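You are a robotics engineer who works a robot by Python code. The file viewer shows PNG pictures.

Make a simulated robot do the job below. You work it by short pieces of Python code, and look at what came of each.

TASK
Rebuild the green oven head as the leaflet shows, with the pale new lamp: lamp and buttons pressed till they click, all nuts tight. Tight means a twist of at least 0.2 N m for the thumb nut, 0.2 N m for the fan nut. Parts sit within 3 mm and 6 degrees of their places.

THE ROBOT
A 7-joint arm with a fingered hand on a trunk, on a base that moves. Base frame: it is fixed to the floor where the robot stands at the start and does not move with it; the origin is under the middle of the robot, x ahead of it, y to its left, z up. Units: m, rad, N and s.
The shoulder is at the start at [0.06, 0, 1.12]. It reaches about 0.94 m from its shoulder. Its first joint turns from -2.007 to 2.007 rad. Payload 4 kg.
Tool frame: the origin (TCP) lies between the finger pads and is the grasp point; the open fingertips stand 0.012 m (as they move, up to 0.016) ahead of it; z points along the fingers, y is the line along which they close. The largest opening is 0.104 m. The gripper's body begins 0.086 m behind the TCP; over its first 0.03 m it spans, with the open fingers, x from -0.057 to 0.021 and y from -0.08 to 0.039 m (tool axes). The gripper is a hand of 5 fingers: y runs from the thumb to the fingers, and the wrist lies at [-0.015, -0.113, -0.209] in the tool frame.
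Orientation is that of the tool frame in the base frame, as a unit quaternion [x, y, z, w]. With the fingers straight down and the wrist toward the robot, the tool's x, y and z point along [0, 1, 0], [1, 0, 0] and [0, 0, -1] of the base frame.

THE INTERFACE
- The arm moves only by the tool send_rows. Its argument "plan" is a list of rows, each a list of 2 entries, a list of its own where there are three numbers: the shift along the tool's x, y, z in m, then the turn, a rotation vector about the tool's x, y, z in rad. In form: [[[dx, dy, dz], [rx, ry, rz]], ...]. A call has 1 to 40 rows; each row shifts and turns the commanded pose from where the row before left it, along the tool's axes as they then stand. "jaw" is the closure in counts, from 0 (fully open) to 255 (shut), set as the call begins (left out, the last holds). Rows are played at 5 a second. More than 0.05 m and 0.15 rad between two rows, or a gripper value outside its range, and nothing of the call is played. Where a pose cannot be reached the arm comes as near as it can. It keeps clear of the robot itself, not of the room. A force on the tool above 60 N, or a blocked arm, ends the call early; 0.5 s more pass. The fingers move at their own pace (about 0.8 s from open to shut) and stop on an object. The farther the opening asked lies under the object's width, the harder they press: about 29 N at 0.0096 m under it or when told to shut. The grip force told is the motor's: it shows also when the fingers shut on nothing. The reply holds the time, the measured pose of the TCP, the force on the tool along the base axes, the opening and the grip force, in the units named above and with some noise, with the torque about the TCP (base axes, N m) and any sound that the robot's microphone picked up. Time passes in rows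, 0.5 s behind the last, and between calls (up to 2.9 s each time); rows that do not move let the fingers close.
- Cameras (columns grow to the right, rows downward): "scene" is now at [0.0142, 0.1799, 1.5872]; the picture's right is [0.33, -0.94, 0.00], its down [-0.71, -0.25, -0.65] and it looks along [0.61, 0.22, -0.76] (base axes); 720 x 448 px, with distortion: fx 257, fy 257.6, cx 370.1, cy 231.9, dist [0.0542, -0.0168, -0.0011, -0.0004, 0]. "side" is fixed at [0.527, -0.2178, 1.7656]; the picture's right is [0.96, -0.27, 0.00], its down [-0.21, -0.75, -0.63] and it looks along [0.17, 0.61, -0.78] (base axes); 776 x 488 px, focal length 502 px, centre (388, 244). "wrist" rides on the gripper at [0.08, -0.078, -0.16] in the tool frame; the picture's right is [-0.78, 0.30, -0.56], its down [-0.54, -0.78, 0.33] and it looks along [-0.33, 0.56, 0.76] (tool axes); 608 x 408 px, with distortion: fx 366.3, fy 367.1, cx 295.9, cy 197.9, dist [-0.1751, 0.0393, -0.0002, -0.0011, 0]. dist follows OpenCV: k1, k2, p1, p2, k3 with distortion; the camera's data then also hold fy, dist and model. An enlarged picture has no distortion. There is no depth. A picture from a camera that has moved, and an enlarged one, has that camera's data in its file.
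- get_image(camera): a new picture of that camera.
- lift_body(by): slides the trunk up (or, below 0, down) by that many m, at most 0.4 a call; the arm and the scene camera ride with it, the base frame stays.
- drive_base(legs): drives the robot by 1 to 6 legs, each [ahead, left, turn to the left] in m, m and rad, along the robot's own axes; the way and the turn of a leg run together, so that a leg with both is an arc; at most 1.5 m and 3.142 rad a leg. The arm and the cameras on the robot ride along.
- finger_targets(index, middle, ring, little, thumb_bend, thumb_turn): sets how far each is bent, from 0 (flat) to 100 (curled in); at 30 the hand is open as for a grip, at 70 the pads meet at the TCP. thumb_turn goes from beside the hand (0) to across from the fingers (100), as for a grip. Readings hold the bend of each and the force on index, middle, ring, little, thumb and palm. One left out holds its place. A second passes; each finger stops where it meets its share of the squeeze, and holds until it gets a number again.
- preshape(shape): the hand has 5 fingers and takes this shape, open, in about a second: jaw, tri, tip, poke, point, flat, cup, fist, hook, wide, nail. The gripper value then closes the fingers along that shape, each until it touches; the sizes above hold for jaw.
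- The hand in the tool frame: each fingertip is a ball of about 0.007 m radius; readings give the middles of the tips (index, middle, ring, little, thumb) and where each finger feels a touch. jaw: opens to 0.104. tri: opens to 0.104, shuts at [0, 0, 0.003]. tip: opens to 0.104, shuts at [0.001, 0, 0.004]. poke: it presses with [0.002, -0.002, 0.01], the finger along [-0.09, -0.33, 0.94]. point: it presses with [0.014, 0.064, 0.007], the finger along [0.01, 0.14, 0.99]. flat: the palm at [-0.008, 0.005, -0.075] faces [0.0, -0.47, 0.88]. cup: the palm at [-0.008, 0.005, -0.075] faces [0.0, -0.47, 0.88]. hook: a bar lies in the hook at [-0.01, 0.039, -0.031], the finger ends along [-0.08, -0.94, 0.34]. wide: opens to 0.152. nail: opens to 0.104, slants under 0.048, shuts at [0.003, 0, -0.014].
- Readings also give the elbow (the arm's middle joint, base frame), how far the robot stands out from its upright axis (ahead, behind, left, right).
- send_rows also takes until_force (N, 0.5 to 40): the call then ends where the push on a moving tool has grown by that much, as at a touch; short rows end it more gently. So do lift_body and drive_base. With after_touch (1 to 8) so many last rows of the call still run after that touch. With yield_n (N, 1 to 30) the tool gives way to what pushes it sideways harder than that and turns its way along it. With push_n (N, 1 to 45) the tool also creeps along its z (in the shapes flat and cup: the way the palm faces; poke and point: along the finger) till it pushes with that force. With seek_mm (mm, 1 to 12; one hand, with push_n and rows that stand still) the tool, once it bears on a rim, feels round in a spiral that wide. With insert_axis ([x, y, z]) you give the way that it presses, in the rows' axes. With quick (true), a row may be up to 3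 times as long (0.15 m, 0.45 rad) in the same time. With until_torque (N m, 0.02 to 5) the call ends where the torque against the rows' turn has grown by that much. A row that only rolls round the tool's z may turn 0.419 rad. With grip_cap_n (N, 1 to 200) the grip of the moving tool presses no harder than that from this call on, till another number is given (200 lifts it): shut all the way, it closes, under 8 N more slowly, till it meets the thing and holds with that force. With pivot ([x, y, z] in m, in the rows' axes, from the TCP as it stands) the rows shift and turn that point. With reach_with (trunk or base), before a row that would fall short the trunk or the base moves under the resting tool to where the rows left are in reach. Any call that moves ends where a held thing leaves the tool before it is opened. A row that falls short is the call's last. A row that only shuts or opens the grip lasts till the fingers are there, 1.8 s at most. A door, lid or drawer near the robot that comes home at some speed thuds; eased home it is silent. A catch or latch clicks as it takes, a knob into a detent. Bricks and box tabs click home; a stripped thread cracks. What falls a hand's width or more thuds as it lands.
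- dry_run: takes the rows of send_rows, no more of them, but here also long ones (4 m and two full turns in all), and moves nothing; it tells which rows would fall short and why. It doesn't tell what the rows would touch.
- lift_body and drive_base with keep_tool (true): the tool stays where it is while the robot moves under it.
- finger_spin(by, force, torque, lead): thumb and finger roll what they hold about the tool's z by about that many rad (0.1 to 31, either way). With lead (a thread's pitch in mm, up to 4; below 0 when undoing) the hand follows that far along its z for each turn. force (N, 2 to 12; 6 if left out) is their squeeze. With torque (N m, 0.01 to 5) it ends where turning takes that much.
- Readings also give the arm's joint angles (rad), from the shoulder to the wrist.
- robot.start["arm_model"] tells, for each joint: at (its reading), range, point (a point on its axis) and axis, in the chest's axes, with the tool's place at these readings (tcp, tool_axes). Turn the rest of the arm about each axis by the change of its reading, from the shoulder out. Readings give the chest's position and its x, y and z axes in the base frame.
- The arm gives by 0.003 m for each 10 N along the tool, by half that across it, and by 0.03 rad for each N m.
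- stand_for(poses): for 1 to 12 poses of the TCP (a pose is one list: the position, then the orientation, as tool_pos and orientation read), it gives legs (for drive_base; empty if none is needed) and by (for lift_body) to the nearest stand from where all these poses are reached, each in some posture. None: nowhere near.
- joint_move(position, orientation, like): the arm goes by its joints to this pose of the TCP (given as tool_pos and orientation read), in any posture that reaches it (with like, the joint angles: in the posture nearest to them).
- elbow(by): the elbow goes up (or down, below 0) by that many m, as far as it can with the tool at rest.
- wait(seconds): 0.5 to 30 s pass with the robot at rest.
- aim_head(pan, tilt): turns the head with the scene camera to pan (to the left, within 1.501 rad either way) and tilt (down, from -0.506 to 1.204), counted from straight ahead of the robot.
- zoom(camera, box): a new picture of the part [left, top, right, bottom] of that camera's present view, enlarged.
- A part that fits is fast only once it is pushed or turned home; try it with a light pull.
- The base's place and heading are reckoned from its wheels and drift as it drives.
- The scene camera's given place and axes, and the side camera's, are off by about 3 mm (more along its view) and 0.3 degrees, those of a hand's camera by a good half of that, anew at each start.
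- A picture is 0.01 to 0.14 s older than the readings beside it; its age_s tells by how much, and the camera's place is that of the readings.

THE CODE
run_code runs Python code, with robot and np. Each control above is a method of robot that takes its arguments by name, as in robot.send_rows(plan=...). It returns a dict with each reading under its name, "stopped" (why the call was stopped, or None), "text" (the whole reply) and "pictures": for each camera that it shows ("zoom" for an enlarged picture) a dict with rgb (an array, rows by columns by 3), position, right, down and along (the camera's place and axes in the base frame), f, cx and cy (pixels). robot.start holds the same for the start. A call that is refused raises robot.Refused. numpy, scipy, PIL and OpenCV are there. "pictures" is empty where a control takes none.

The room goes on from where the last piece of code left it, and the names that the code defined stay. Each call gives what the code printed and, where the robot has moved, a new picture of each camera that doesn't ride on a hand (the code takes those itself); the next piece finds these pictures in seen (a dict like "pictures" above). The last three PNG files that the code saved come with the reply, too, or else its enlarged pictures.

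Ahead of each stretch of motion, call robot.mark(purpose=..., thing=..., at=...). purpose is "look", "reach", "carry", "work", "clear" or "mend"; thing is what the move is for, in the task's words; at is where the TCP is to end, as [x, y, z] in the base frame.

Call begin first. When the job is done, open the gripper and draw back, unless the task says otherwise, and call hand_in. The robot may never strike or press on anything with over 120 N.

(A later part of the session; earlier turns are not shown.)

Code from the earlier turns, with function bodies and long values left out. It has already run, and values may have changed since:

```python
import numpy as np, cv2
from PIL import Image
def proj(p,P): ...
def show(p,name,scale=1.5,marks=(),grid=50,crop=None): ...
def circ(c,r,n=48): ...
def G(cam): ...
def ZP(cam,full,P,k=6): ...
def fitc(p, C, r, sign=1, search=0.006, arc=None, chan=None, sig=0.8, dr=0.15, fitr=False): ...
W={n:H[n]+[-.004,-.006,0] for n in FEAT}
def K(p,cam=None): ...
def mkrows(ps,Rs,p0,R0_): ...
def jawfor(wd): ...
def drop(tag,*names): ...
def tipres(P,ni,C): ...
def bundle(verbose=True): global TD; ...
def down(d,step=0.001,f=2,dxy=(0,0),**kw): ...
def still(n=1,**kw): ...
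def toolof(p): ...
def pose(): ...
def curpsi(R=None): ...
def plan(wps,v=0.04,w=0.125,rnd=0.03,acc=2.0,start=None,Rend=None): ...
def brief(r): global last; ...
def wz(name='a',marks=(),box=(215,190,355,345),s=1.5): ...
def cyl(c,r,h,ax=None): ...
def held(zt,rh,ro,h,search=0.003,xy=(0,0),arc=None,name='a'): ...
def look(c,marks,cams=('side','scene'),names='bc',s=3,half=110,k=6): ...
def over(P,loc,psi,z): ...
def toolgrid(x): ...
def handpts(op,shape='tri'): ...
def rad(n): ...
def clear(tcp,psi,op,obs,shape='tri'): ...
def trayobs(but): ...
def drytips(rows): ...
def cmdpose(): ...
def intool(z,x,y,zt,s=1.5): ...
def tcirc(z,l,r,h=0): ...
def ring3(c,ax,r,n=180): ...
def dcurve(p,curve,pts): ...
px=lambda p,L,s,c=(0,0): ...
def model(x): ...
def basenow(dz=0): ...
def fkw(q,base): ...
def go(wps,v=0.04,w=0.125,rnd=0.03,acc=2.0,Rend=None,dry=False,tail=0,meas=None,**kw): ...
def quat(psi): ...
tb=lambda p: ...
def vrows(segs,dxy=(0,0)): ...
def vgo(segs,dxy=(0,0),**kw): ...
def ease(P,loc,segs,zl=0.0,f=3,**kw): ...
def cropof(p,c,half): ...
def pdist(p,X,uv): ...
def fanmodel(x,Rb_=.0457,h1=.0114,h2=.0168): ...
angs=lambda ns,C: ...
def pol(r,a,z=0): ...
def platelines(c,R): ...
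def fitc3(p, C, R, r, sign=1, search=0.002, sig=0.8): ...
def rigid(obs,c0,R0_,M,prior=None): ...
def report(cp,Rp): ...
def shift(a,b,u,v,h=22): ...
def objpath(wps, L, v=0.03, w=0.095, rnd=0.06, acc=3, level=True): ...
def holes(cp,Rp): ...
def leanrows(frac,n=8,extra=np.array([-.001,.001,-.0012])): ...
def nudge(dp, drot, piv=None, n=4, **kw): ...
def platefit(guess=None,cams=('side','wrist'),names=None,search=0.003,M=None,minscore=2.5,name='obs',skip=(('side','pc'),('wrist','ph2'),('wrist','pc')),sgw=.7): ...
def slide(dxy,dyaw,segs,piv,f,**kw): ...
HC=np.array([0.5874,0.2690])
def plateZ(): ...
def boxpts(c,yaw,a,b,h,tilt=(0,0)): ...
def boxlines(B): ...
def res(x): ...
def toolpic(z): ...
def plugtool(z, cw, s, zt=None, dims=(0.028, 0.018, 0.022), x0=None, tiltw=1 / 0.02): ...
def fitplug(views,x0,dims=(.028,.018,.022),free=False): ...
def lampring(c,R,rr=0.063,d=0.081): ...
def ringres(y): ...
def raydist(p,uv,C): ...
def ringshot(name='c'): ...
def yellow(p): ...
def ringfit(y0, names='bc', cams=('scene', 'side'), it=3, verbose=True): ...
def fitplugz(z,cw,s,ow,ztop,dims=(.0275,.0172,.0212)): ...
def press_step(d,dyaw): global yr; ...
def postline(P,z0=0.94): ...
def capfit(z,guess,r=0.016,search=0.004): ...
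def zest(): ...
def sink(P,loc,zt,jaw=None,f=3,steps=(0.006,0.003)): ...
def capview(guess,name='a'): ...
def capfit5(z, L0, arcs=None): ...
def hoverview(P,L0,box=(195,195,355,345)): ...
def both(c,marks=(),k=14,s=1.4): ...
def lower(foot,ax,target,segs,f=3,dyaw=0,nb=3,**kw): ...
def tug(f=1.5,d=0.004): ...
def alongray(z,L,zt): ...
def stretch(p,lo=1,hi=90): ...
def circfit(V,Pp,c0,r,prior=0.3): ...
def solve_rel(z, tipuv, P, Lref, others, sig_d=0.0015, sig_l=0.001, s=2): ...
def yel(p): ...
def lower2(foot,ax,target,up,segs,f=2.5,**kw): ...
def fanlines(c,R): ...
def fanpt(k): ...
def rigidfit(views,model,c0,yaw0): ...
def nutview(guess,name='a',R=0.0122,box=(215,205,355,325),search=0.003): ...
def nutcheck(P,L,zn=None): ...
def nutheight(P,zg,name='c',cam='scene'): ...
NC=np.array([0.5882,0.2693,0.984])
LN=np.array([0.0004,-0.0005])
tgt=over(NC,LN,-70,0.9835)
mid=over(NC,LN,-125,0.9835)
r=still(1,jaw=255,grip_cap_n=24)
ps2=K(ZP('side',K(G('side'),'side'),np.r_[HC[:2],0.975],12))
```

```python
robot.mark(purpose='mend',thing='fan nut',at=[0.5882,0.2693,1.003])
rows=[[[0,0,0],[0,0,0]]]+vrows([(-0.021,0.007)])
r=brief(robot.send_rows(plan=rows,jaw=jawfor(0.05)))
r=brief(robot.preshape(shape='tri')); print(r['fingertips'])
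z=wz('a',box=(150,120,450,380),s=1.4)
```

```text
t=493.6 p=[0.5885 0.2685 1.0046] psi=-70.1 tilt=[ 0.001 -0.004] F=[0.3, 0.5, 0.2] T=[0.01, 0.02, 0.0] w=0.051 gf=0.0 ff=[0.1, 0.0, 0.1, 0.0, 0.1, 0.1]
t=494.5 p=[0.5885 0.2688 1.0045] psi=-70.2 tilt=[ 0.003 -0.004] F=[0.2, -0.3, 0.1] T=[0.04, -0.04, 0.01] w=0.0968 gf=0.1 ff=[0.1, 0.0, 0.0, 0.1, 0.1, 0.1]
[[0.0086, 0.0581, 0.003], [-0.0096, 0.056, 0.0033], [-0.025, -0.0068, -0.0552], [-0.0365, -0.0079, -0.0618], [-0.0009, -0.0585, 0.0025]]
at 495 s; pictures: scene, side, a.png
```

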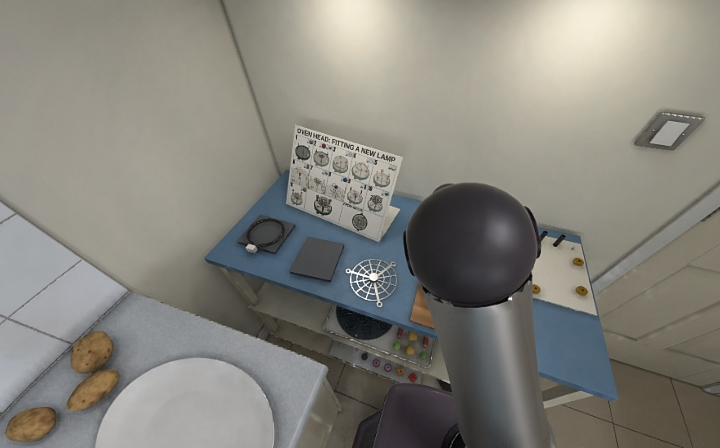

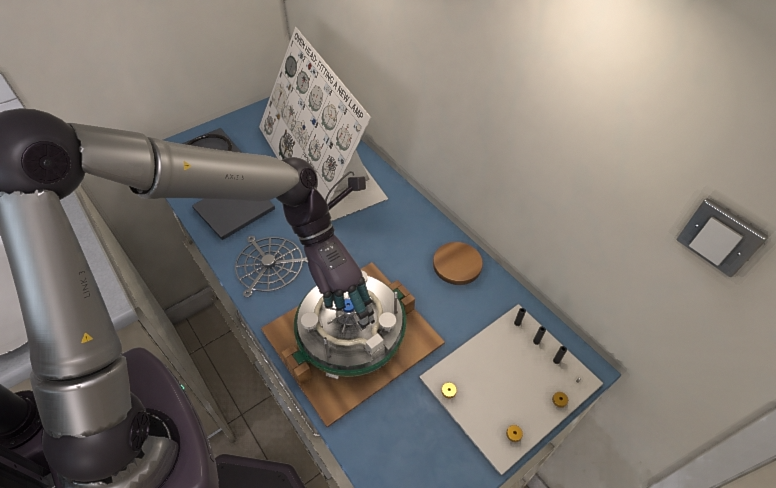

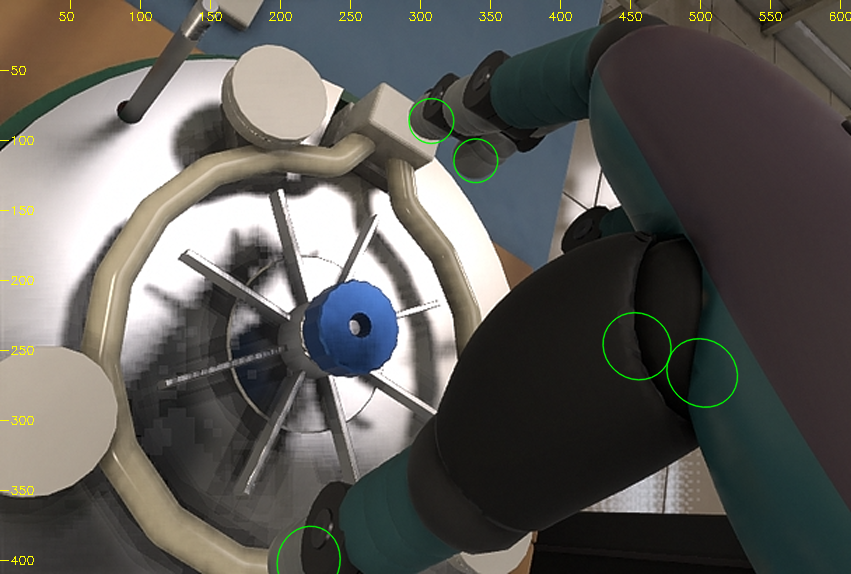

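```python
LT=np.array([-0.0004,0.0008])
robot.mark(purpose='reach',thing='fan nut',at=[0.5882,0.2693,0.9825])
r=sink(NC,LT,0.9825,jaw=jawfor(0.046),f=3,steps=(0.005,0.003))
z,X,L=nutview(NC,'a'); print(r['fingertips'])
```

```text
err [1.16 2.13] down 21.9
t=496.4 p=[0.5897 0.27   0.9813] psi=-70.2 tilt=[ 0.003 -0.004] F=[-0.6, -0.4, 0.3] T=[0.01, -0.02, 0.02] w=0.0459 gf=0.1 ff=[0.0, 0.0, 0.1, 0.0, 0.1, 0.1]
nut in tool [-2.1  0.4 -2.6] 1.9 z 0.9814 0.9813
[[0.0086, 0.0297, 0.0037], [-0.0091, 0.0296, 0.0035], [-0.025, -0.0068, -0.0552], [-0.0374, -0.0084, -0.0614], [-0.0002, -0.0313, 0.003]]
at 496 s; pictures: scene, side, a.png
```

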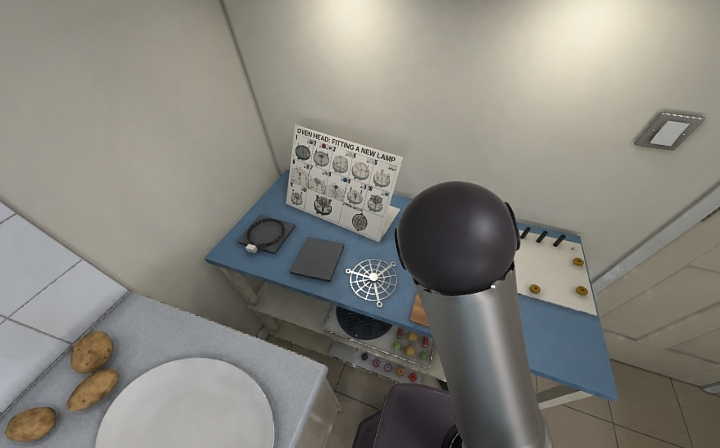

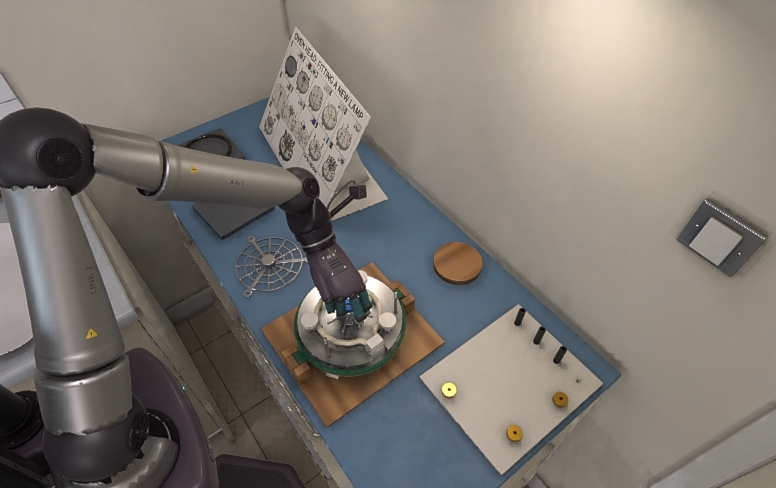

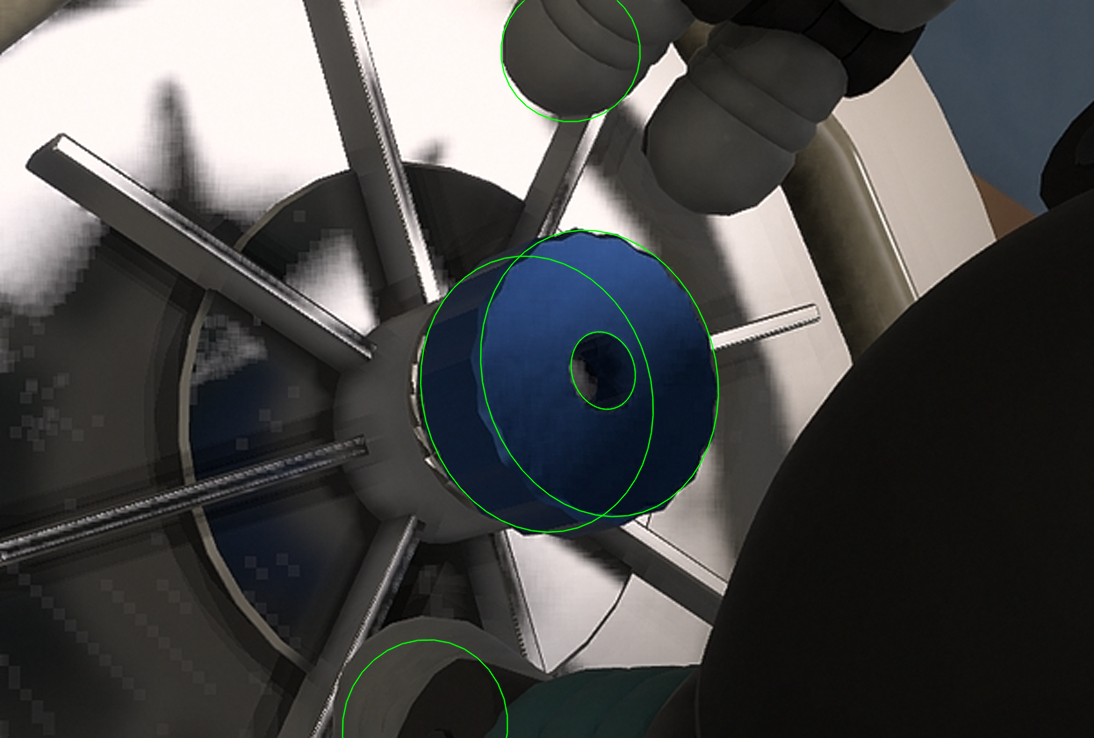

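```python
robot.mark(purpose='work',thing='fan nut',at=[0.5882,0.2693,0.982])
r=brief(robot.send_rows(plan=[[[-0.0013,-0.0005,-0.0006],[0,0,0]]]+[[[0,0,0],[0,0,0]]]*3,jaw=255,grip_cap_n=16)); print(r['fingertips'])
z,X,L=nutview(NC,'a')
```

```text
t=497.8 p=[0.5879 0.2701 0.9829] psi=-70.2 tilt=[ 0.003 -0.004] F=[0.1, -0.4, 0.9] T=[0.0, 0.0, -0.04] w=0.0163 gf=7.1 ff=[1.4, 0.3, 0.0, 0.1, 1.0, 0.0]
   ! ['mean force: [0.0, -0.69, 0.11]', 'touch: [[0.0067, 0.0097, 0.0053], [-0.0071, 0.0106, 0.0035], -, -, [-0.0018, -0.0117, 0.0037]]']
[[0.0085, 0.0132, 0.0052], [-0.0087, 0.0173, 0.004], [-0.025, -0.0068, -0.0552], [-0.0374, -0.0084, -0.0614], [0.0007, -0.0187, 0.0036]]
nut in tool [-1.1 -0.1 -1.2] 1.6 z 0.9828 0.9829
at 498 s; pictures: scene, side, a.png
```

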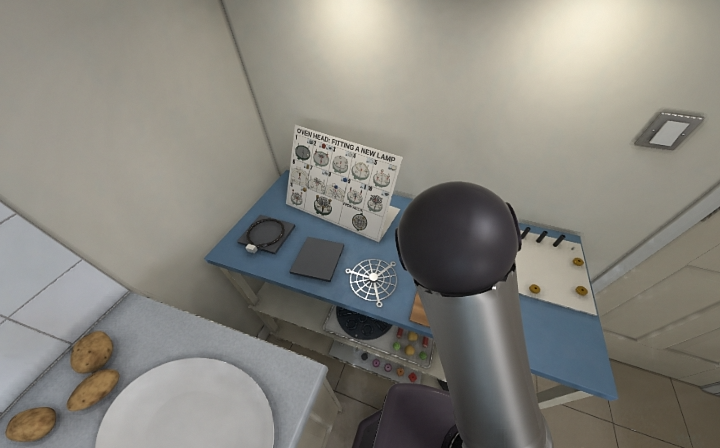

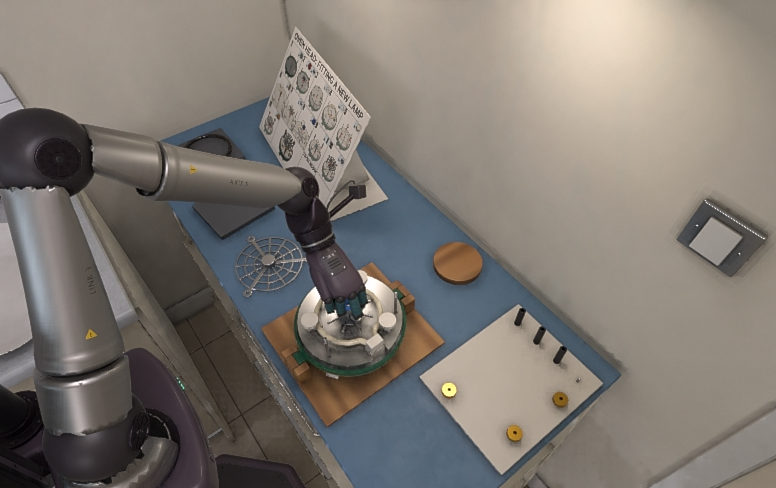

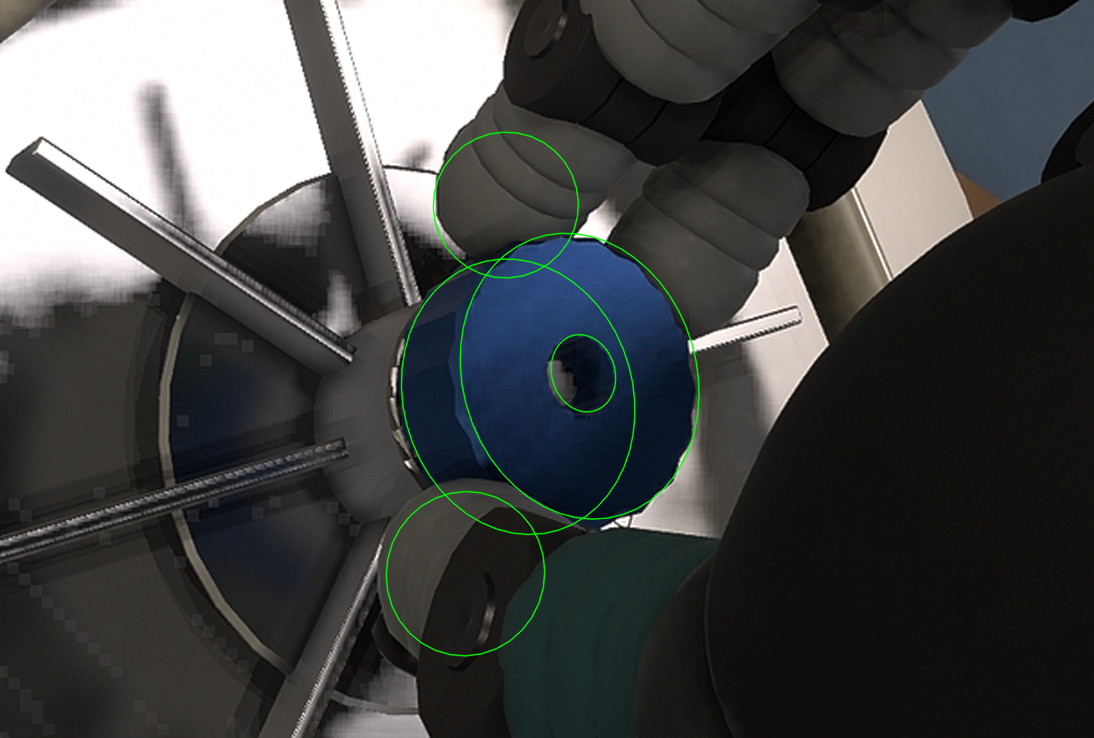

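```python
r=still(3); print(r['fingertips'],r['bend'])
z,X,L=nutview(NC,'a')
```

```text
t=498.8 p=[0.5881 0.2702 0.9824] psi=-70.2 tilt=[ 0.001 -0.004] F=[2.0, -2.5, -0.7] T=[-0.04, -0.04, 0.0] w=0.0161 gf=15.9 ff=[7.5, 7.9, 0.0, 0.1, 12.6, 0.0]
   ! ['mean force: [1.26, -1.71, -0.23]', 'touch: [[0.0071, 0.0096, 0.0045], [-0.0084, 0.0099, 0.0039], -, -, [-0.0008, -0.0118, 0.0017]]']
[[0.0088, 0.0133, 0.0042], [-0.0093, 0.015, 0.0042], [-0.0253, -0.0078, -0.0626], [-0.0356, -0.0079, -0.0683], [0.0008, -0.0176, 0.0026]] [65.0, 64.0, 100.0, 100.0, 62.0, 100.0]
nut in tool [-1.5 -0.  -1.6] 2.7 z 0.9824 0.9824
at 499 s; pictures: scene, side, a.png
```

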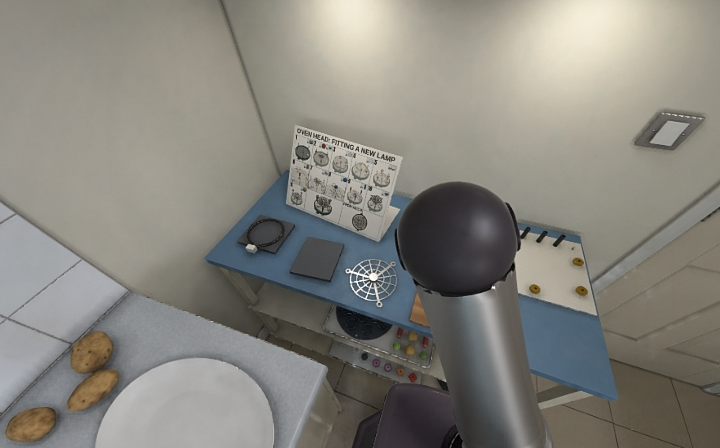

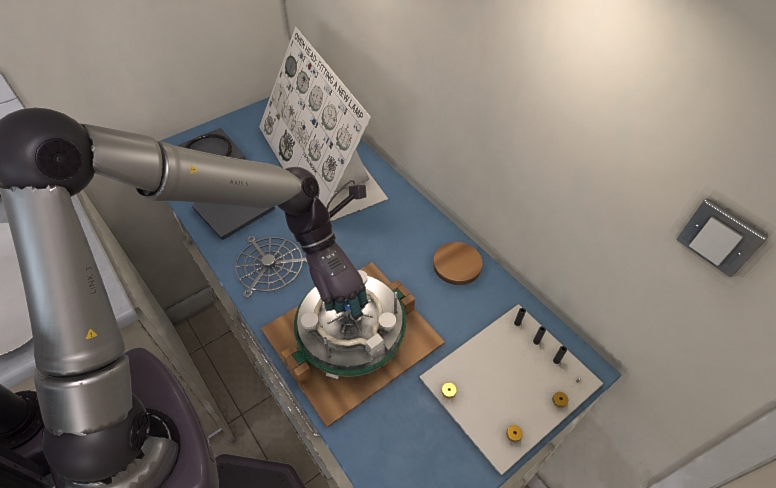

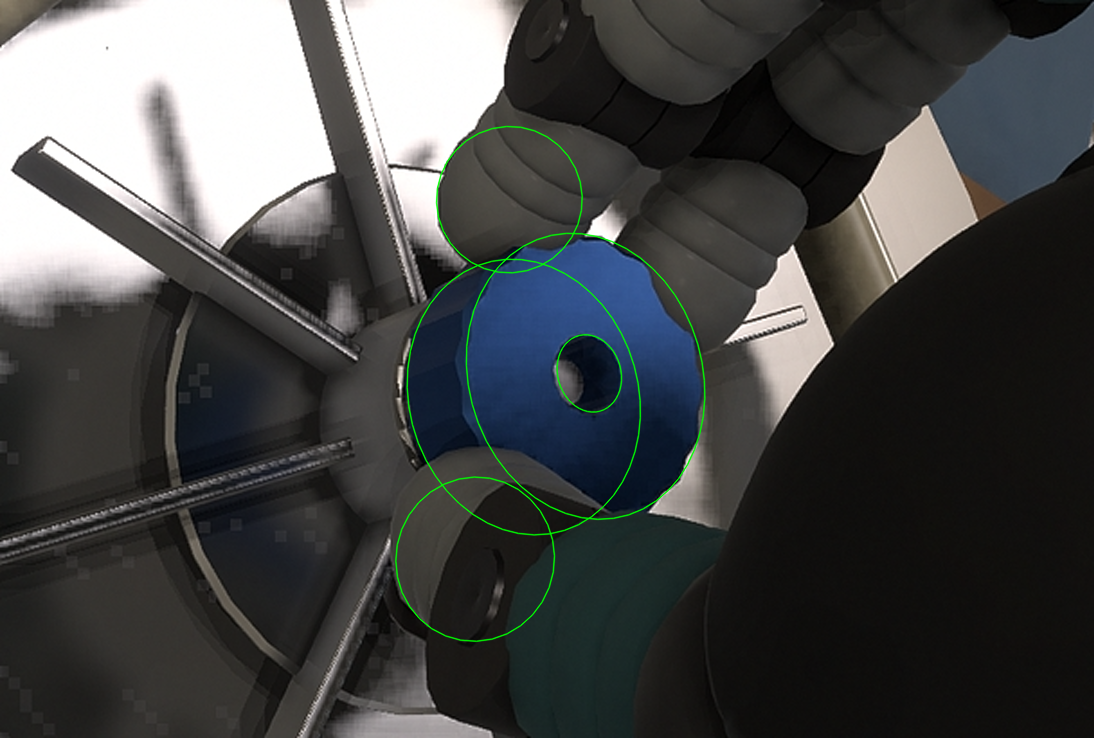

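```python
def twist(ang,step,tq,piv,**kw):
    n=int(np.ceil(abs(ang)/step)); rows=[[[0,0,0],[0,0,ang/n]]]*n
    t=robot.dry_run(plan=rows)['text']
    if not t.startswith('every'): raise RuntimeError(t)
    a0=curpsi(); r=brief(robot.send_rows(plan=rows,until_torque=tq,pivot=list(piv),**kw)); print('   turned',round(a0-curpsi(),1),'q',r['joint angles'],r['fingertips']); return r
zb=z
r=twist(0.6,0.04,0.28,[-0.0008,0,0])
z,X,L=nutview(NC,'a')
```

```text
t=503.8 p=[0.5885 0.27   0.9826] psi=-103.8 tilt=[-0.004  0.002] F=[3.8, -1.4, 0.0] T=[0.01, -0.01, 0.23] w=0.0163 gf=16.0 ff=[12.5, 9.7, 0.0, 0.1, 12.7, 0.0]
   ! ['touch: [[0.0063, 0.0085, 0.0046], [-0.0065, 0.0118, 0.0042], -, -, [-0.0001, -0.0107, 0.0017]]']
   turned 33.6 q [-0.822, 0.744, -0.735, 1.607, -0.002, 1.398, 2.295] [[0.01, 0.0126, 0.0046], [-0.0086, 0.0157, 0.0037], [-0.0251, -0.0041, -0.0652], [-0.0373, -0.0056, -0.0698], [0.0002, -0.0167, 0.0024]]
nut in tool [-0.7 -0.  -1. ] 0.7 z 0.983 0.9826
at 504 s; pictures: scene, side, a.png
```

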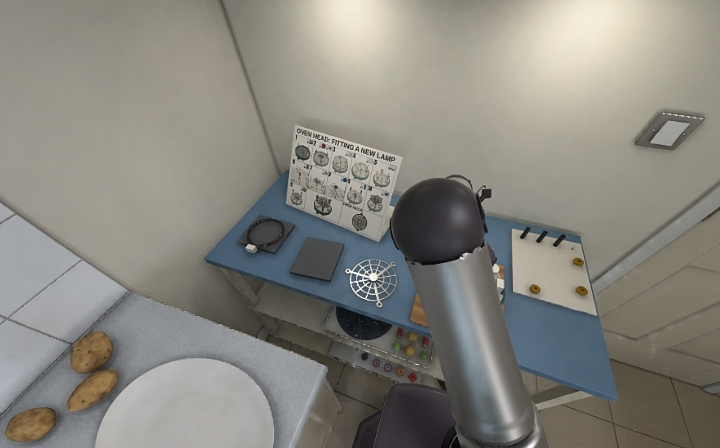

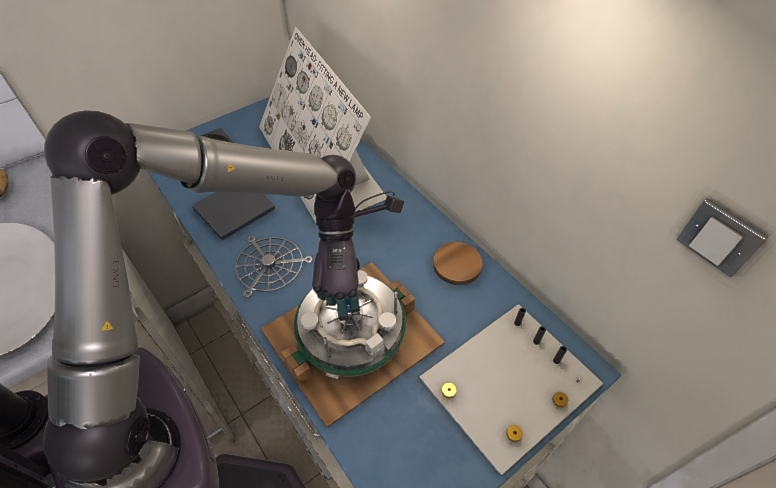

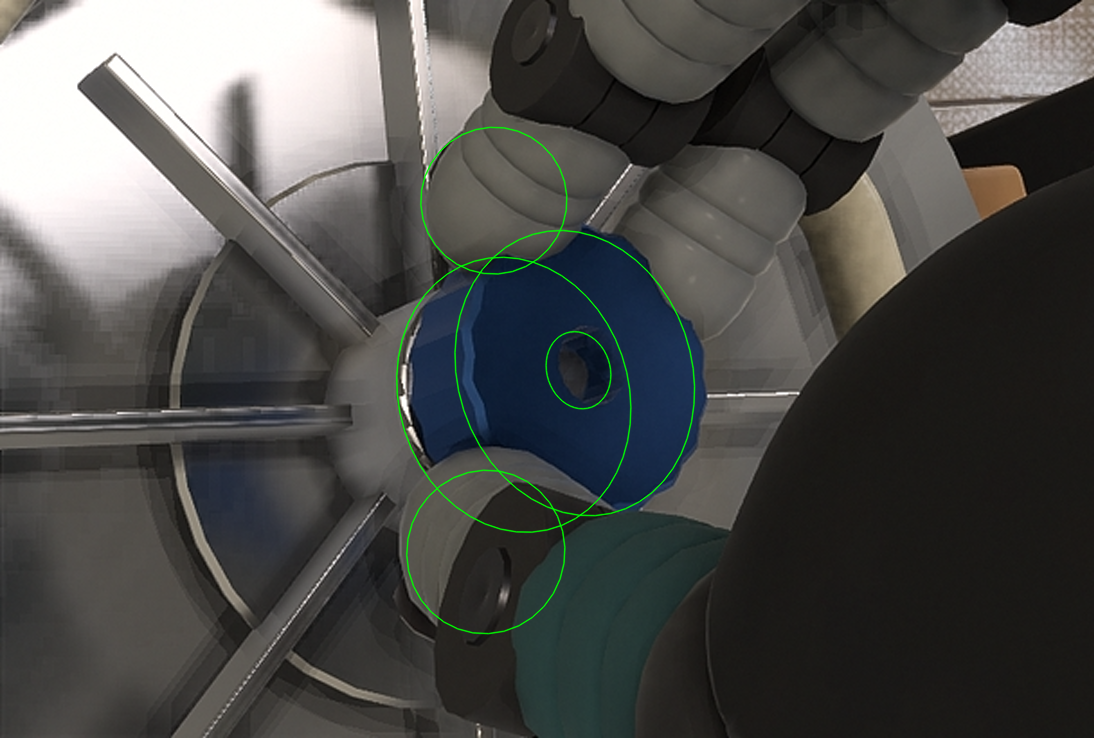

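```python
zb2=z
r=twist(0.36,0.03,0.09,[-0.0008,0,0],grip_cap_n=22)
z,X,L=nutview(NC,'a')
```

```text
t=506.8 p=[0.5926 0.2658 0.9828] psi=-124.7 tilt=[0. 0.] F=[12.6, -7.5, -0.4] T=[-0.03, 0.0, 0.22] w=0.0153 gf=22.0 ff=[9.3, 14.1, 0.0, 0.1, 17.3, 0.1]
   ! ['touch: [[0.0041, 0.0066, 0.0022], [-0.0125, 0.0117, 0.0044], -, -, [0.0, -0.0088, 0.0017]]']
   turned 20.9 q [-0.733, 0.81, -0.757, 1.508, 0.169, 1.56, 2.485] [[0.0091, 0.008, 0.0023], [-0.0129, 0.0156, 0.0039], [-0.0251, -0.0041, -0.0652], [-0.0373, -0.0056, -0.0698], [0.001, -0.0139, 0.0021]]
nut in tool [-5.1  0.5 -1.3] 0.8 z 0.9827 0.9828
at 507 s; pictures: scene, side, a.png
```

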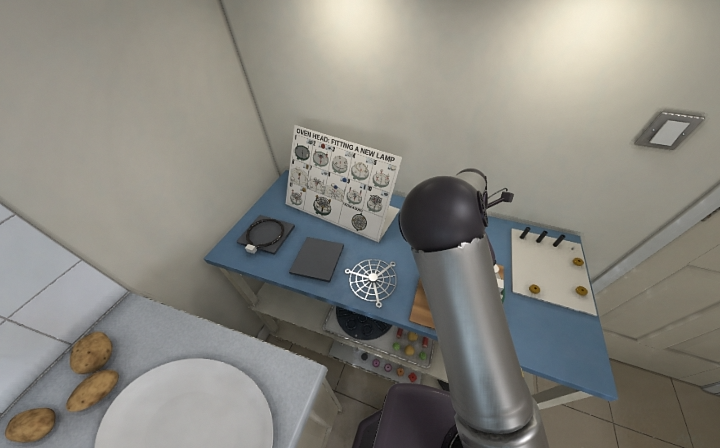

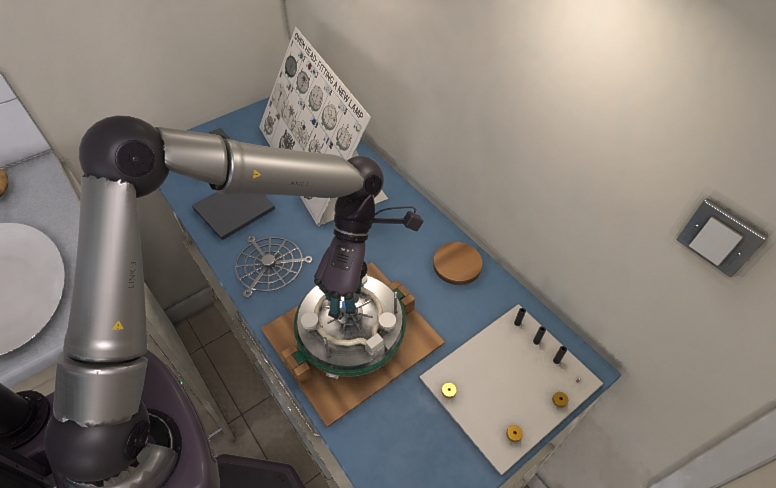

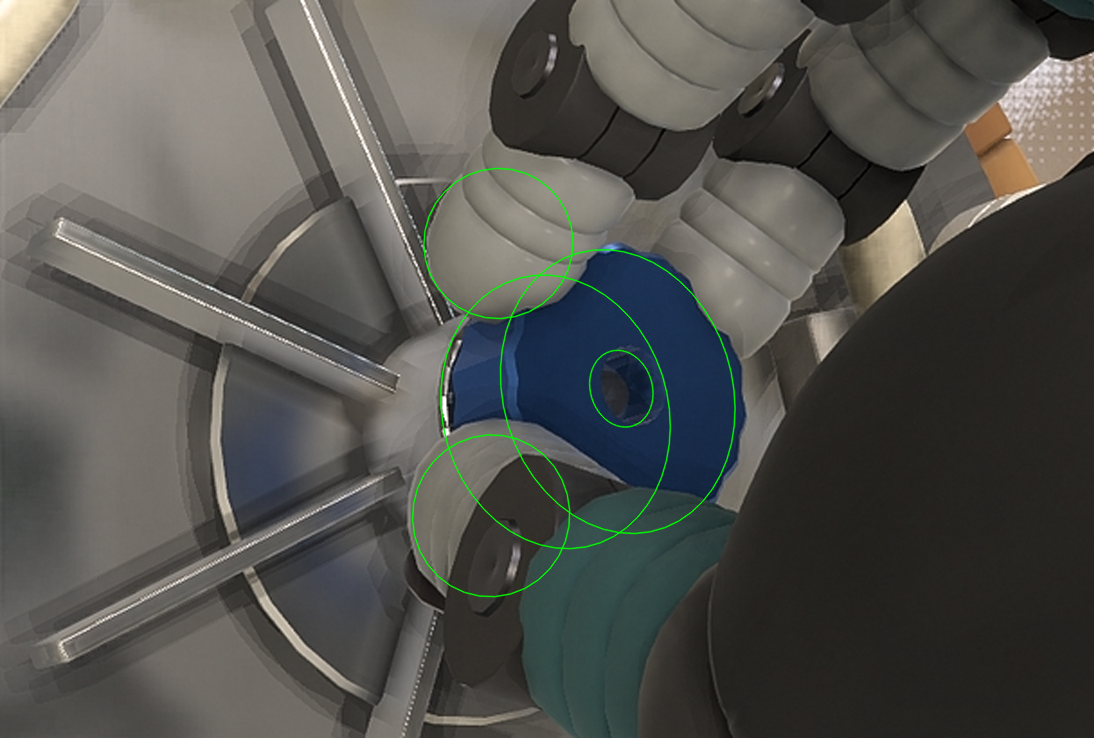

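```python
zb3=z
r=still(3,grip_cap_n=12); print(r['fingertips'])
z,X,L=nutview(NC,'a')
def rect(p,c,R=0.018,n=420,gam=0.6):
    g=np.linspace(-R,R,n); XX,YY=np.meshgrid(g,-g); P=np.stack([c[0]+XX.ravel(),c[1]+YY.ravel(),np.full(n*n,c[2])],1); uv=proj(p,P).astype(np.float32)
    im=cv2.remap(p['rgb'],uv[:,0].reshape(n,n),uv[:,1].reshape(n,n),cv2.INTER_CUBIC)
    return (255*(im/255.)**gam).astype(np.uint8)
ims=[]
for p in (zb,zb2,zb3,z):
    Xc,s_,_=fitc(p,NC,0.0033,1,0.003); ims.append(rect(p,Xc))
Image.fromarray(np.vstack([np.hstack(ims[:2]),np.hstack(ims[2:])])).save('b.png')
```

```text
t=507.7 p=[0.5906 0.2669 0.9827] psi=-124.8 tilt=[0. 0.] F=[11.0, -7.2, 0.3] T=[-0.01, -0.03, 0.14] w=0.0151 gf=12.4 ff=[12.1, 11.2, 0.1, 0.0, 10.0, 0.0]
   ! ['mean force: [11.62, -6.84, -0.13]', 'touch: [[0.0046, 0.0084, 0.0033], [-0.008, 0.0122, 0.0036], -, -, [0.0002, -0.0104, 0.0015]]']
[[0.0092, 0.0093, 0.0023], [-0.0087, 0.0159, 0.0041], [-0.0251, -0.0041, -0.0652], [-0.0373, -0.0056, -0.0698], [0.0008, -0.0153, 0.0017]]
nut in tool [-3.4 -0.2 -1.7] 0.8 z 0.9823 0.9827
at 508 s; pictures: scene, side, a.png, b.png
```

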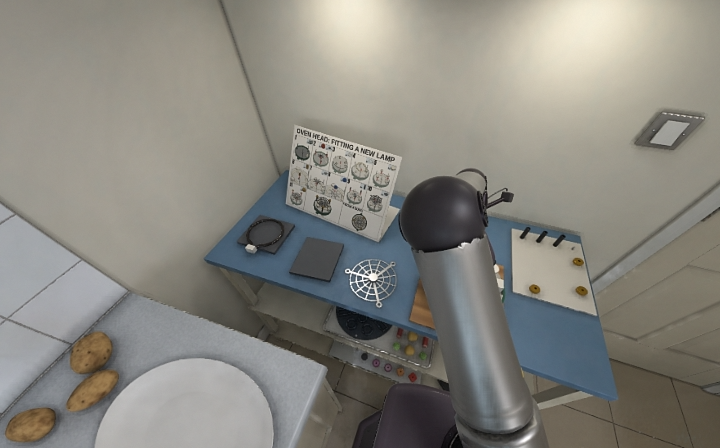

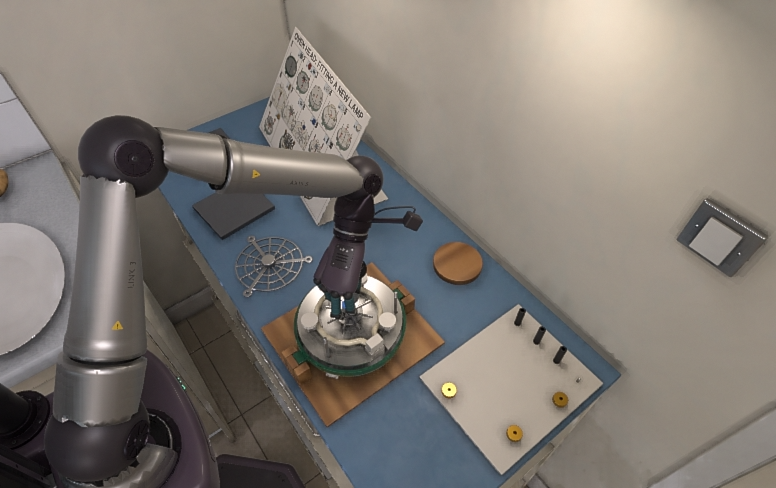

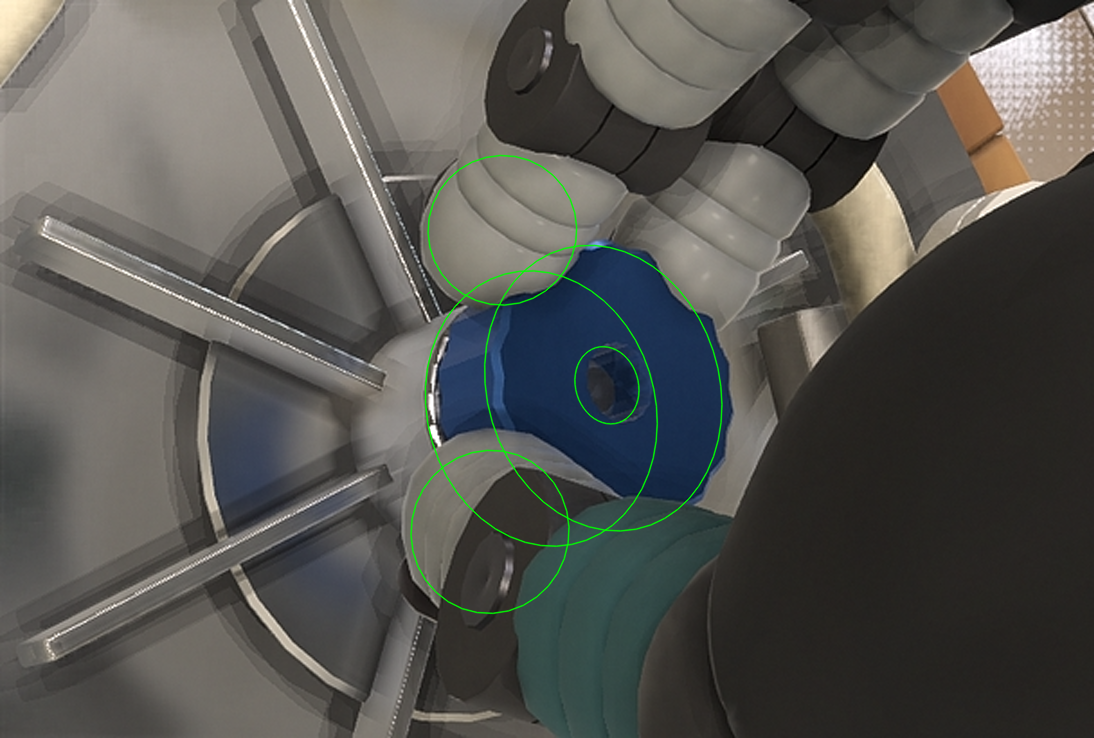

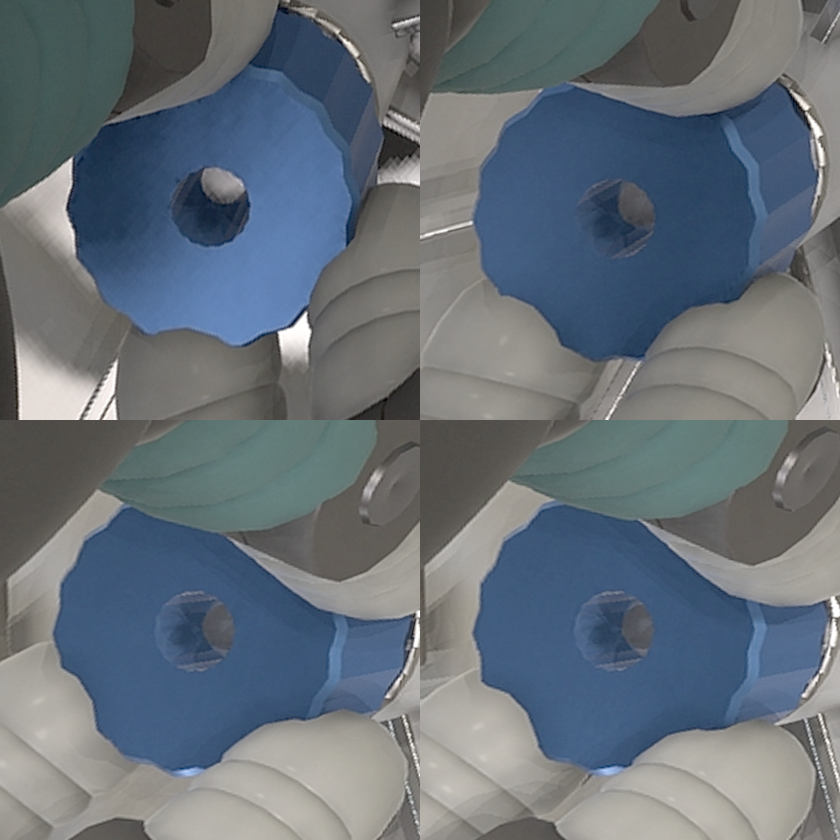

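```python
robot.mark(purpose='work',thing='fan nut',at=[0.5882,0.2693,0.9815])
r=still(1,jaw=jawfor(0.042))
tgt=over(NC,[0.0005,0.0003],-62,0.9815)
r=go([tgt],rnd=0.005,until_force=6)
z,X,L=nutview(NC,'a'); zk0=z
ps2=K(ZP('side',K(G('side'),'side'),np.r_[HC[:2],0.96],5)); show(ps2,'b',1.4,grid=0,marks=[circ(NC,0.0125),W['postF'],W['postN'],W['postL']])
```

```text
t=510.5 p=[0.5929 0.2665 0.9829] psi=-124.9 tilt=[-0.001  0.003] F=[-0.4, -0.2, 0.6] T=[-0.01, 0.0, -0.01] w=0.0414 gf=0.0 ff=[0.0, 0.0, 0.1, 0.1, 0.1, 0.0]
   ! ['mean force: [0.12, -0.54, -0.15]']
t=513.3 p=[0.5828 0.2747 0.98  ] psi=-61.9 tilt=[ 0.001 -0.004] F=[-0.3, 0.2, 0.3] T=[-0.02, 0.0, 0.01] w=0.0414 gf=0.0 ff=[0.1, 0.1, 0.0, 0.0, 0.2, 0.0]
   q [-0.974, 0.564, -0.712, 1.885, -0.335, 0.969, 1.969]
nut in tool [ 1.7  6.1 -5. ] 2.9 z 0.979 0.98
at 513 s; pictures: scene, side, a.png, b.png
```

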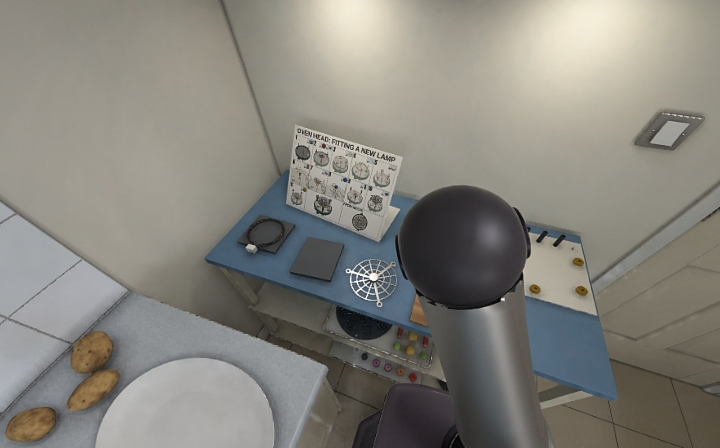

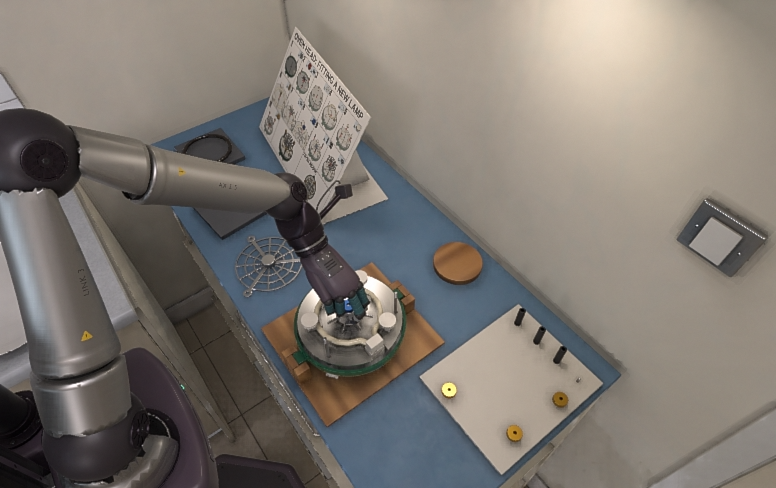

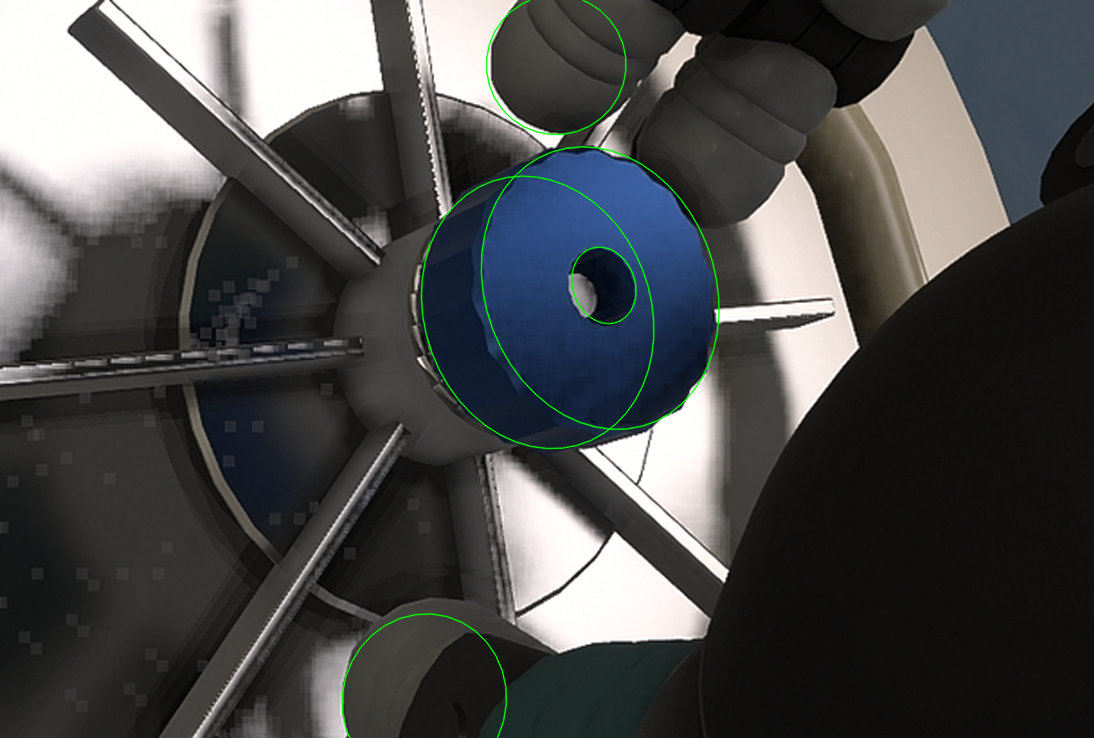

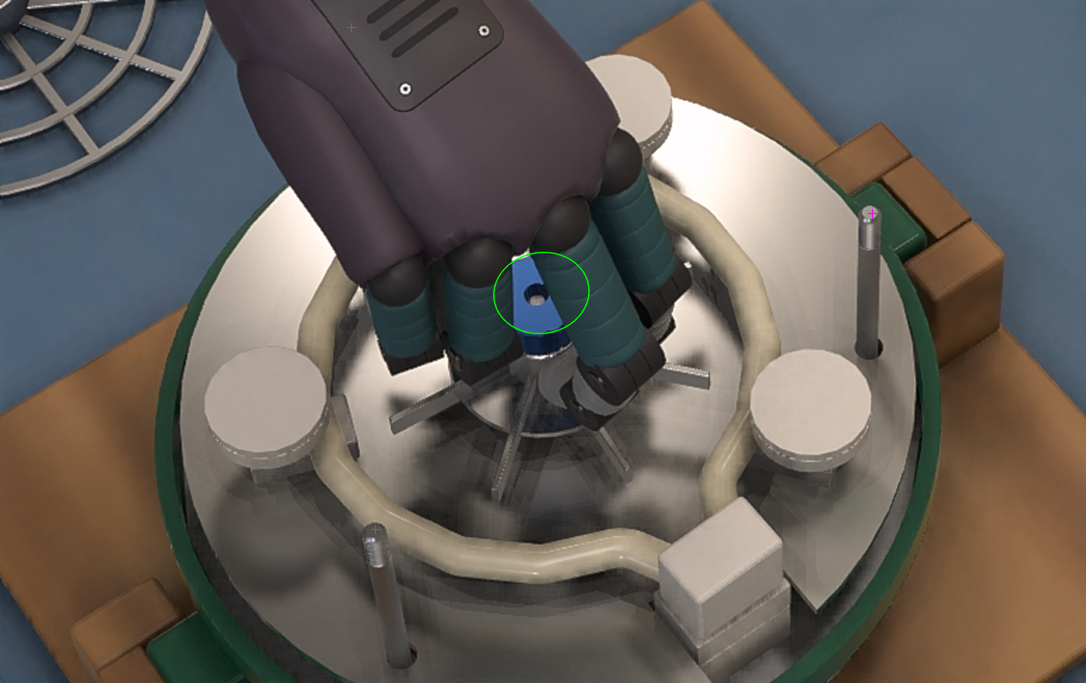

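```python
print(cmdpose()[0],pose()[0],X)
Xs,s1,r1=fitc(ps2,NC,0.0033,1,0.003); print(Xs,s1)
r=brief(robot.send_rows(plan=[[[0.0006,0.0029,-0.001],[0,0,0]]]*2,until_force=4))
z,X,L=nutview(np.r_[Xs[:2],0.984],'a'); zk0=z
print(cmdpose()[0],pose()[0],X)
```

```text
[0.5818 0.273  0.98  ] [0.5832 0.2729 0.979 ] [0.5875 0.2684 0.984 ]
[0.5868 0.2693 0.984 ] 3.5513692145712454
t=514.1 p=[0.5854 0.2686 0.9828] psi=-61.9 tilt=[ 0.    -0.002] F=[-0.2, 0.5, 0.8] T=[0.01, 0.01, -0.01] w=0.0414 gf=0.1 ff=[0.0, 0.0, 0.0, 0.1, 0.0, 0.1]
nut in tool [ 0.6  0.6 -2. ] 1.9 z 0.982 0.9828
[0.5856 0.2684 0.982 ] [0.5873 0.2689 0.982 ] [0.5881 0.2686 0.984 ]
at 514 s; pictures: scene, side, a.png
```

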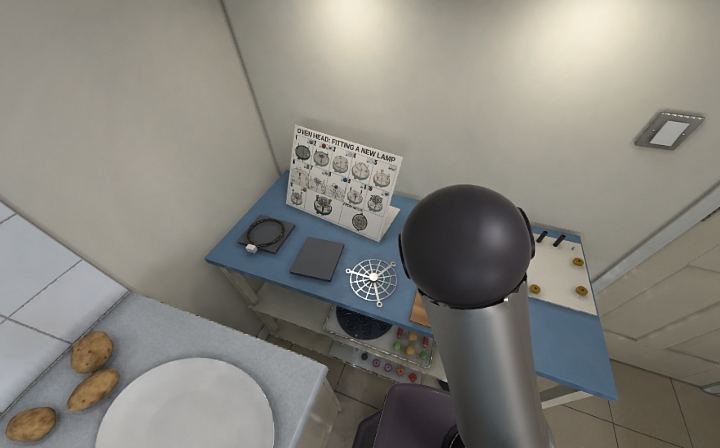

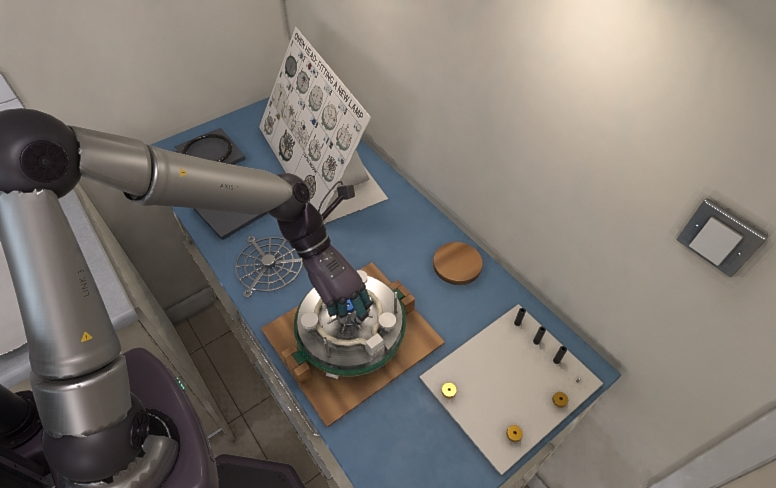

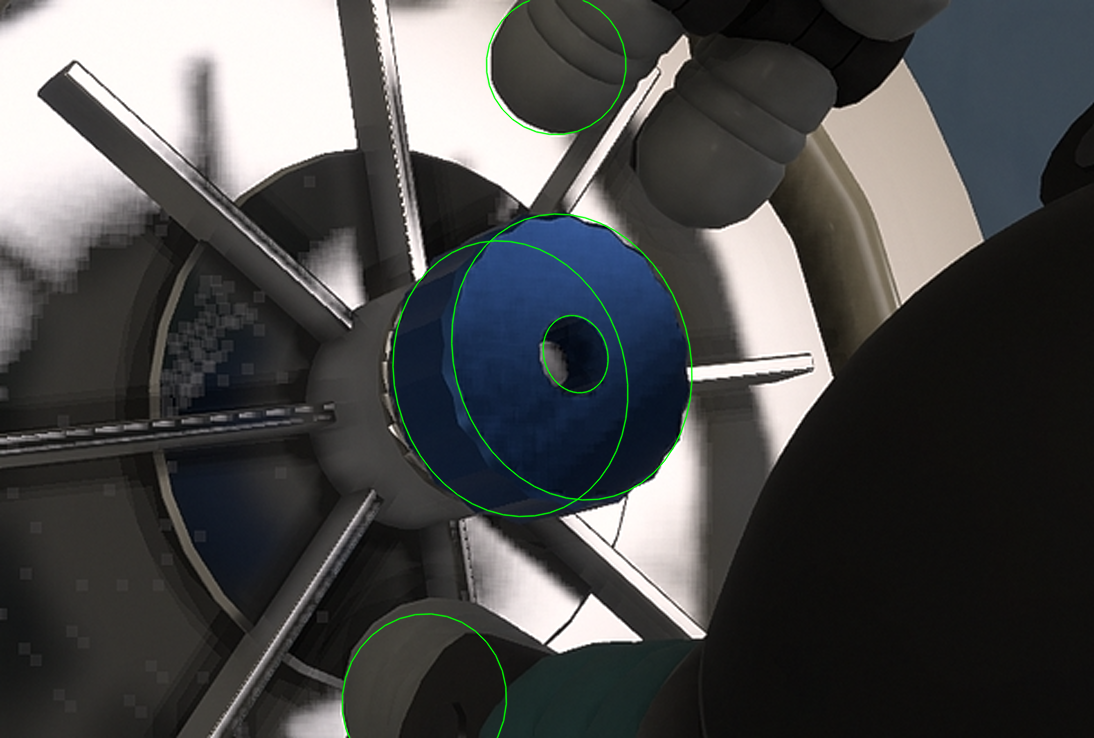

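```python
r=still(7,jaw=255,grip_cap_n=20); print(r['fingertips'])
z,X,L=nutview(np.r_[X[:2],0.984],'a'); zk1=z
```

```text
t=516.8 p=[0.5849 0.2688 0.9824] psi=-61.8 tilt=[ 0.002 -0.001] F=[-1.1, 1.6, 0.0] T=[0.01, -0.02, 0.02] w=0.0156 gf=19.6 ff=[9.7, 7.0, 0.0, 0.0, 18.8, 0.1]
   ! ['mean force: [-0.94, 0.65, -0.08]', 'touch: [[0.0079, 0.0112, 0.0034], [-0.0075, 0.0101, 0.0028], -, -, [0.0, -0.0109, 0.0033]]']
[[0.0083, 0.0158, 0.0038], [-0.0096, 0.014, 0.0031], [-0.0248, -0.0057, -0.0655], [-0.0358, -0.0056, -0.0697], [-0.0007, -0.0161, 0.0036]]
nut in tool [ 0.8  1.3 -1.9] 2.7 z 0.9821 0.9824
at 517 s; pictures: scene, side, a.png
```

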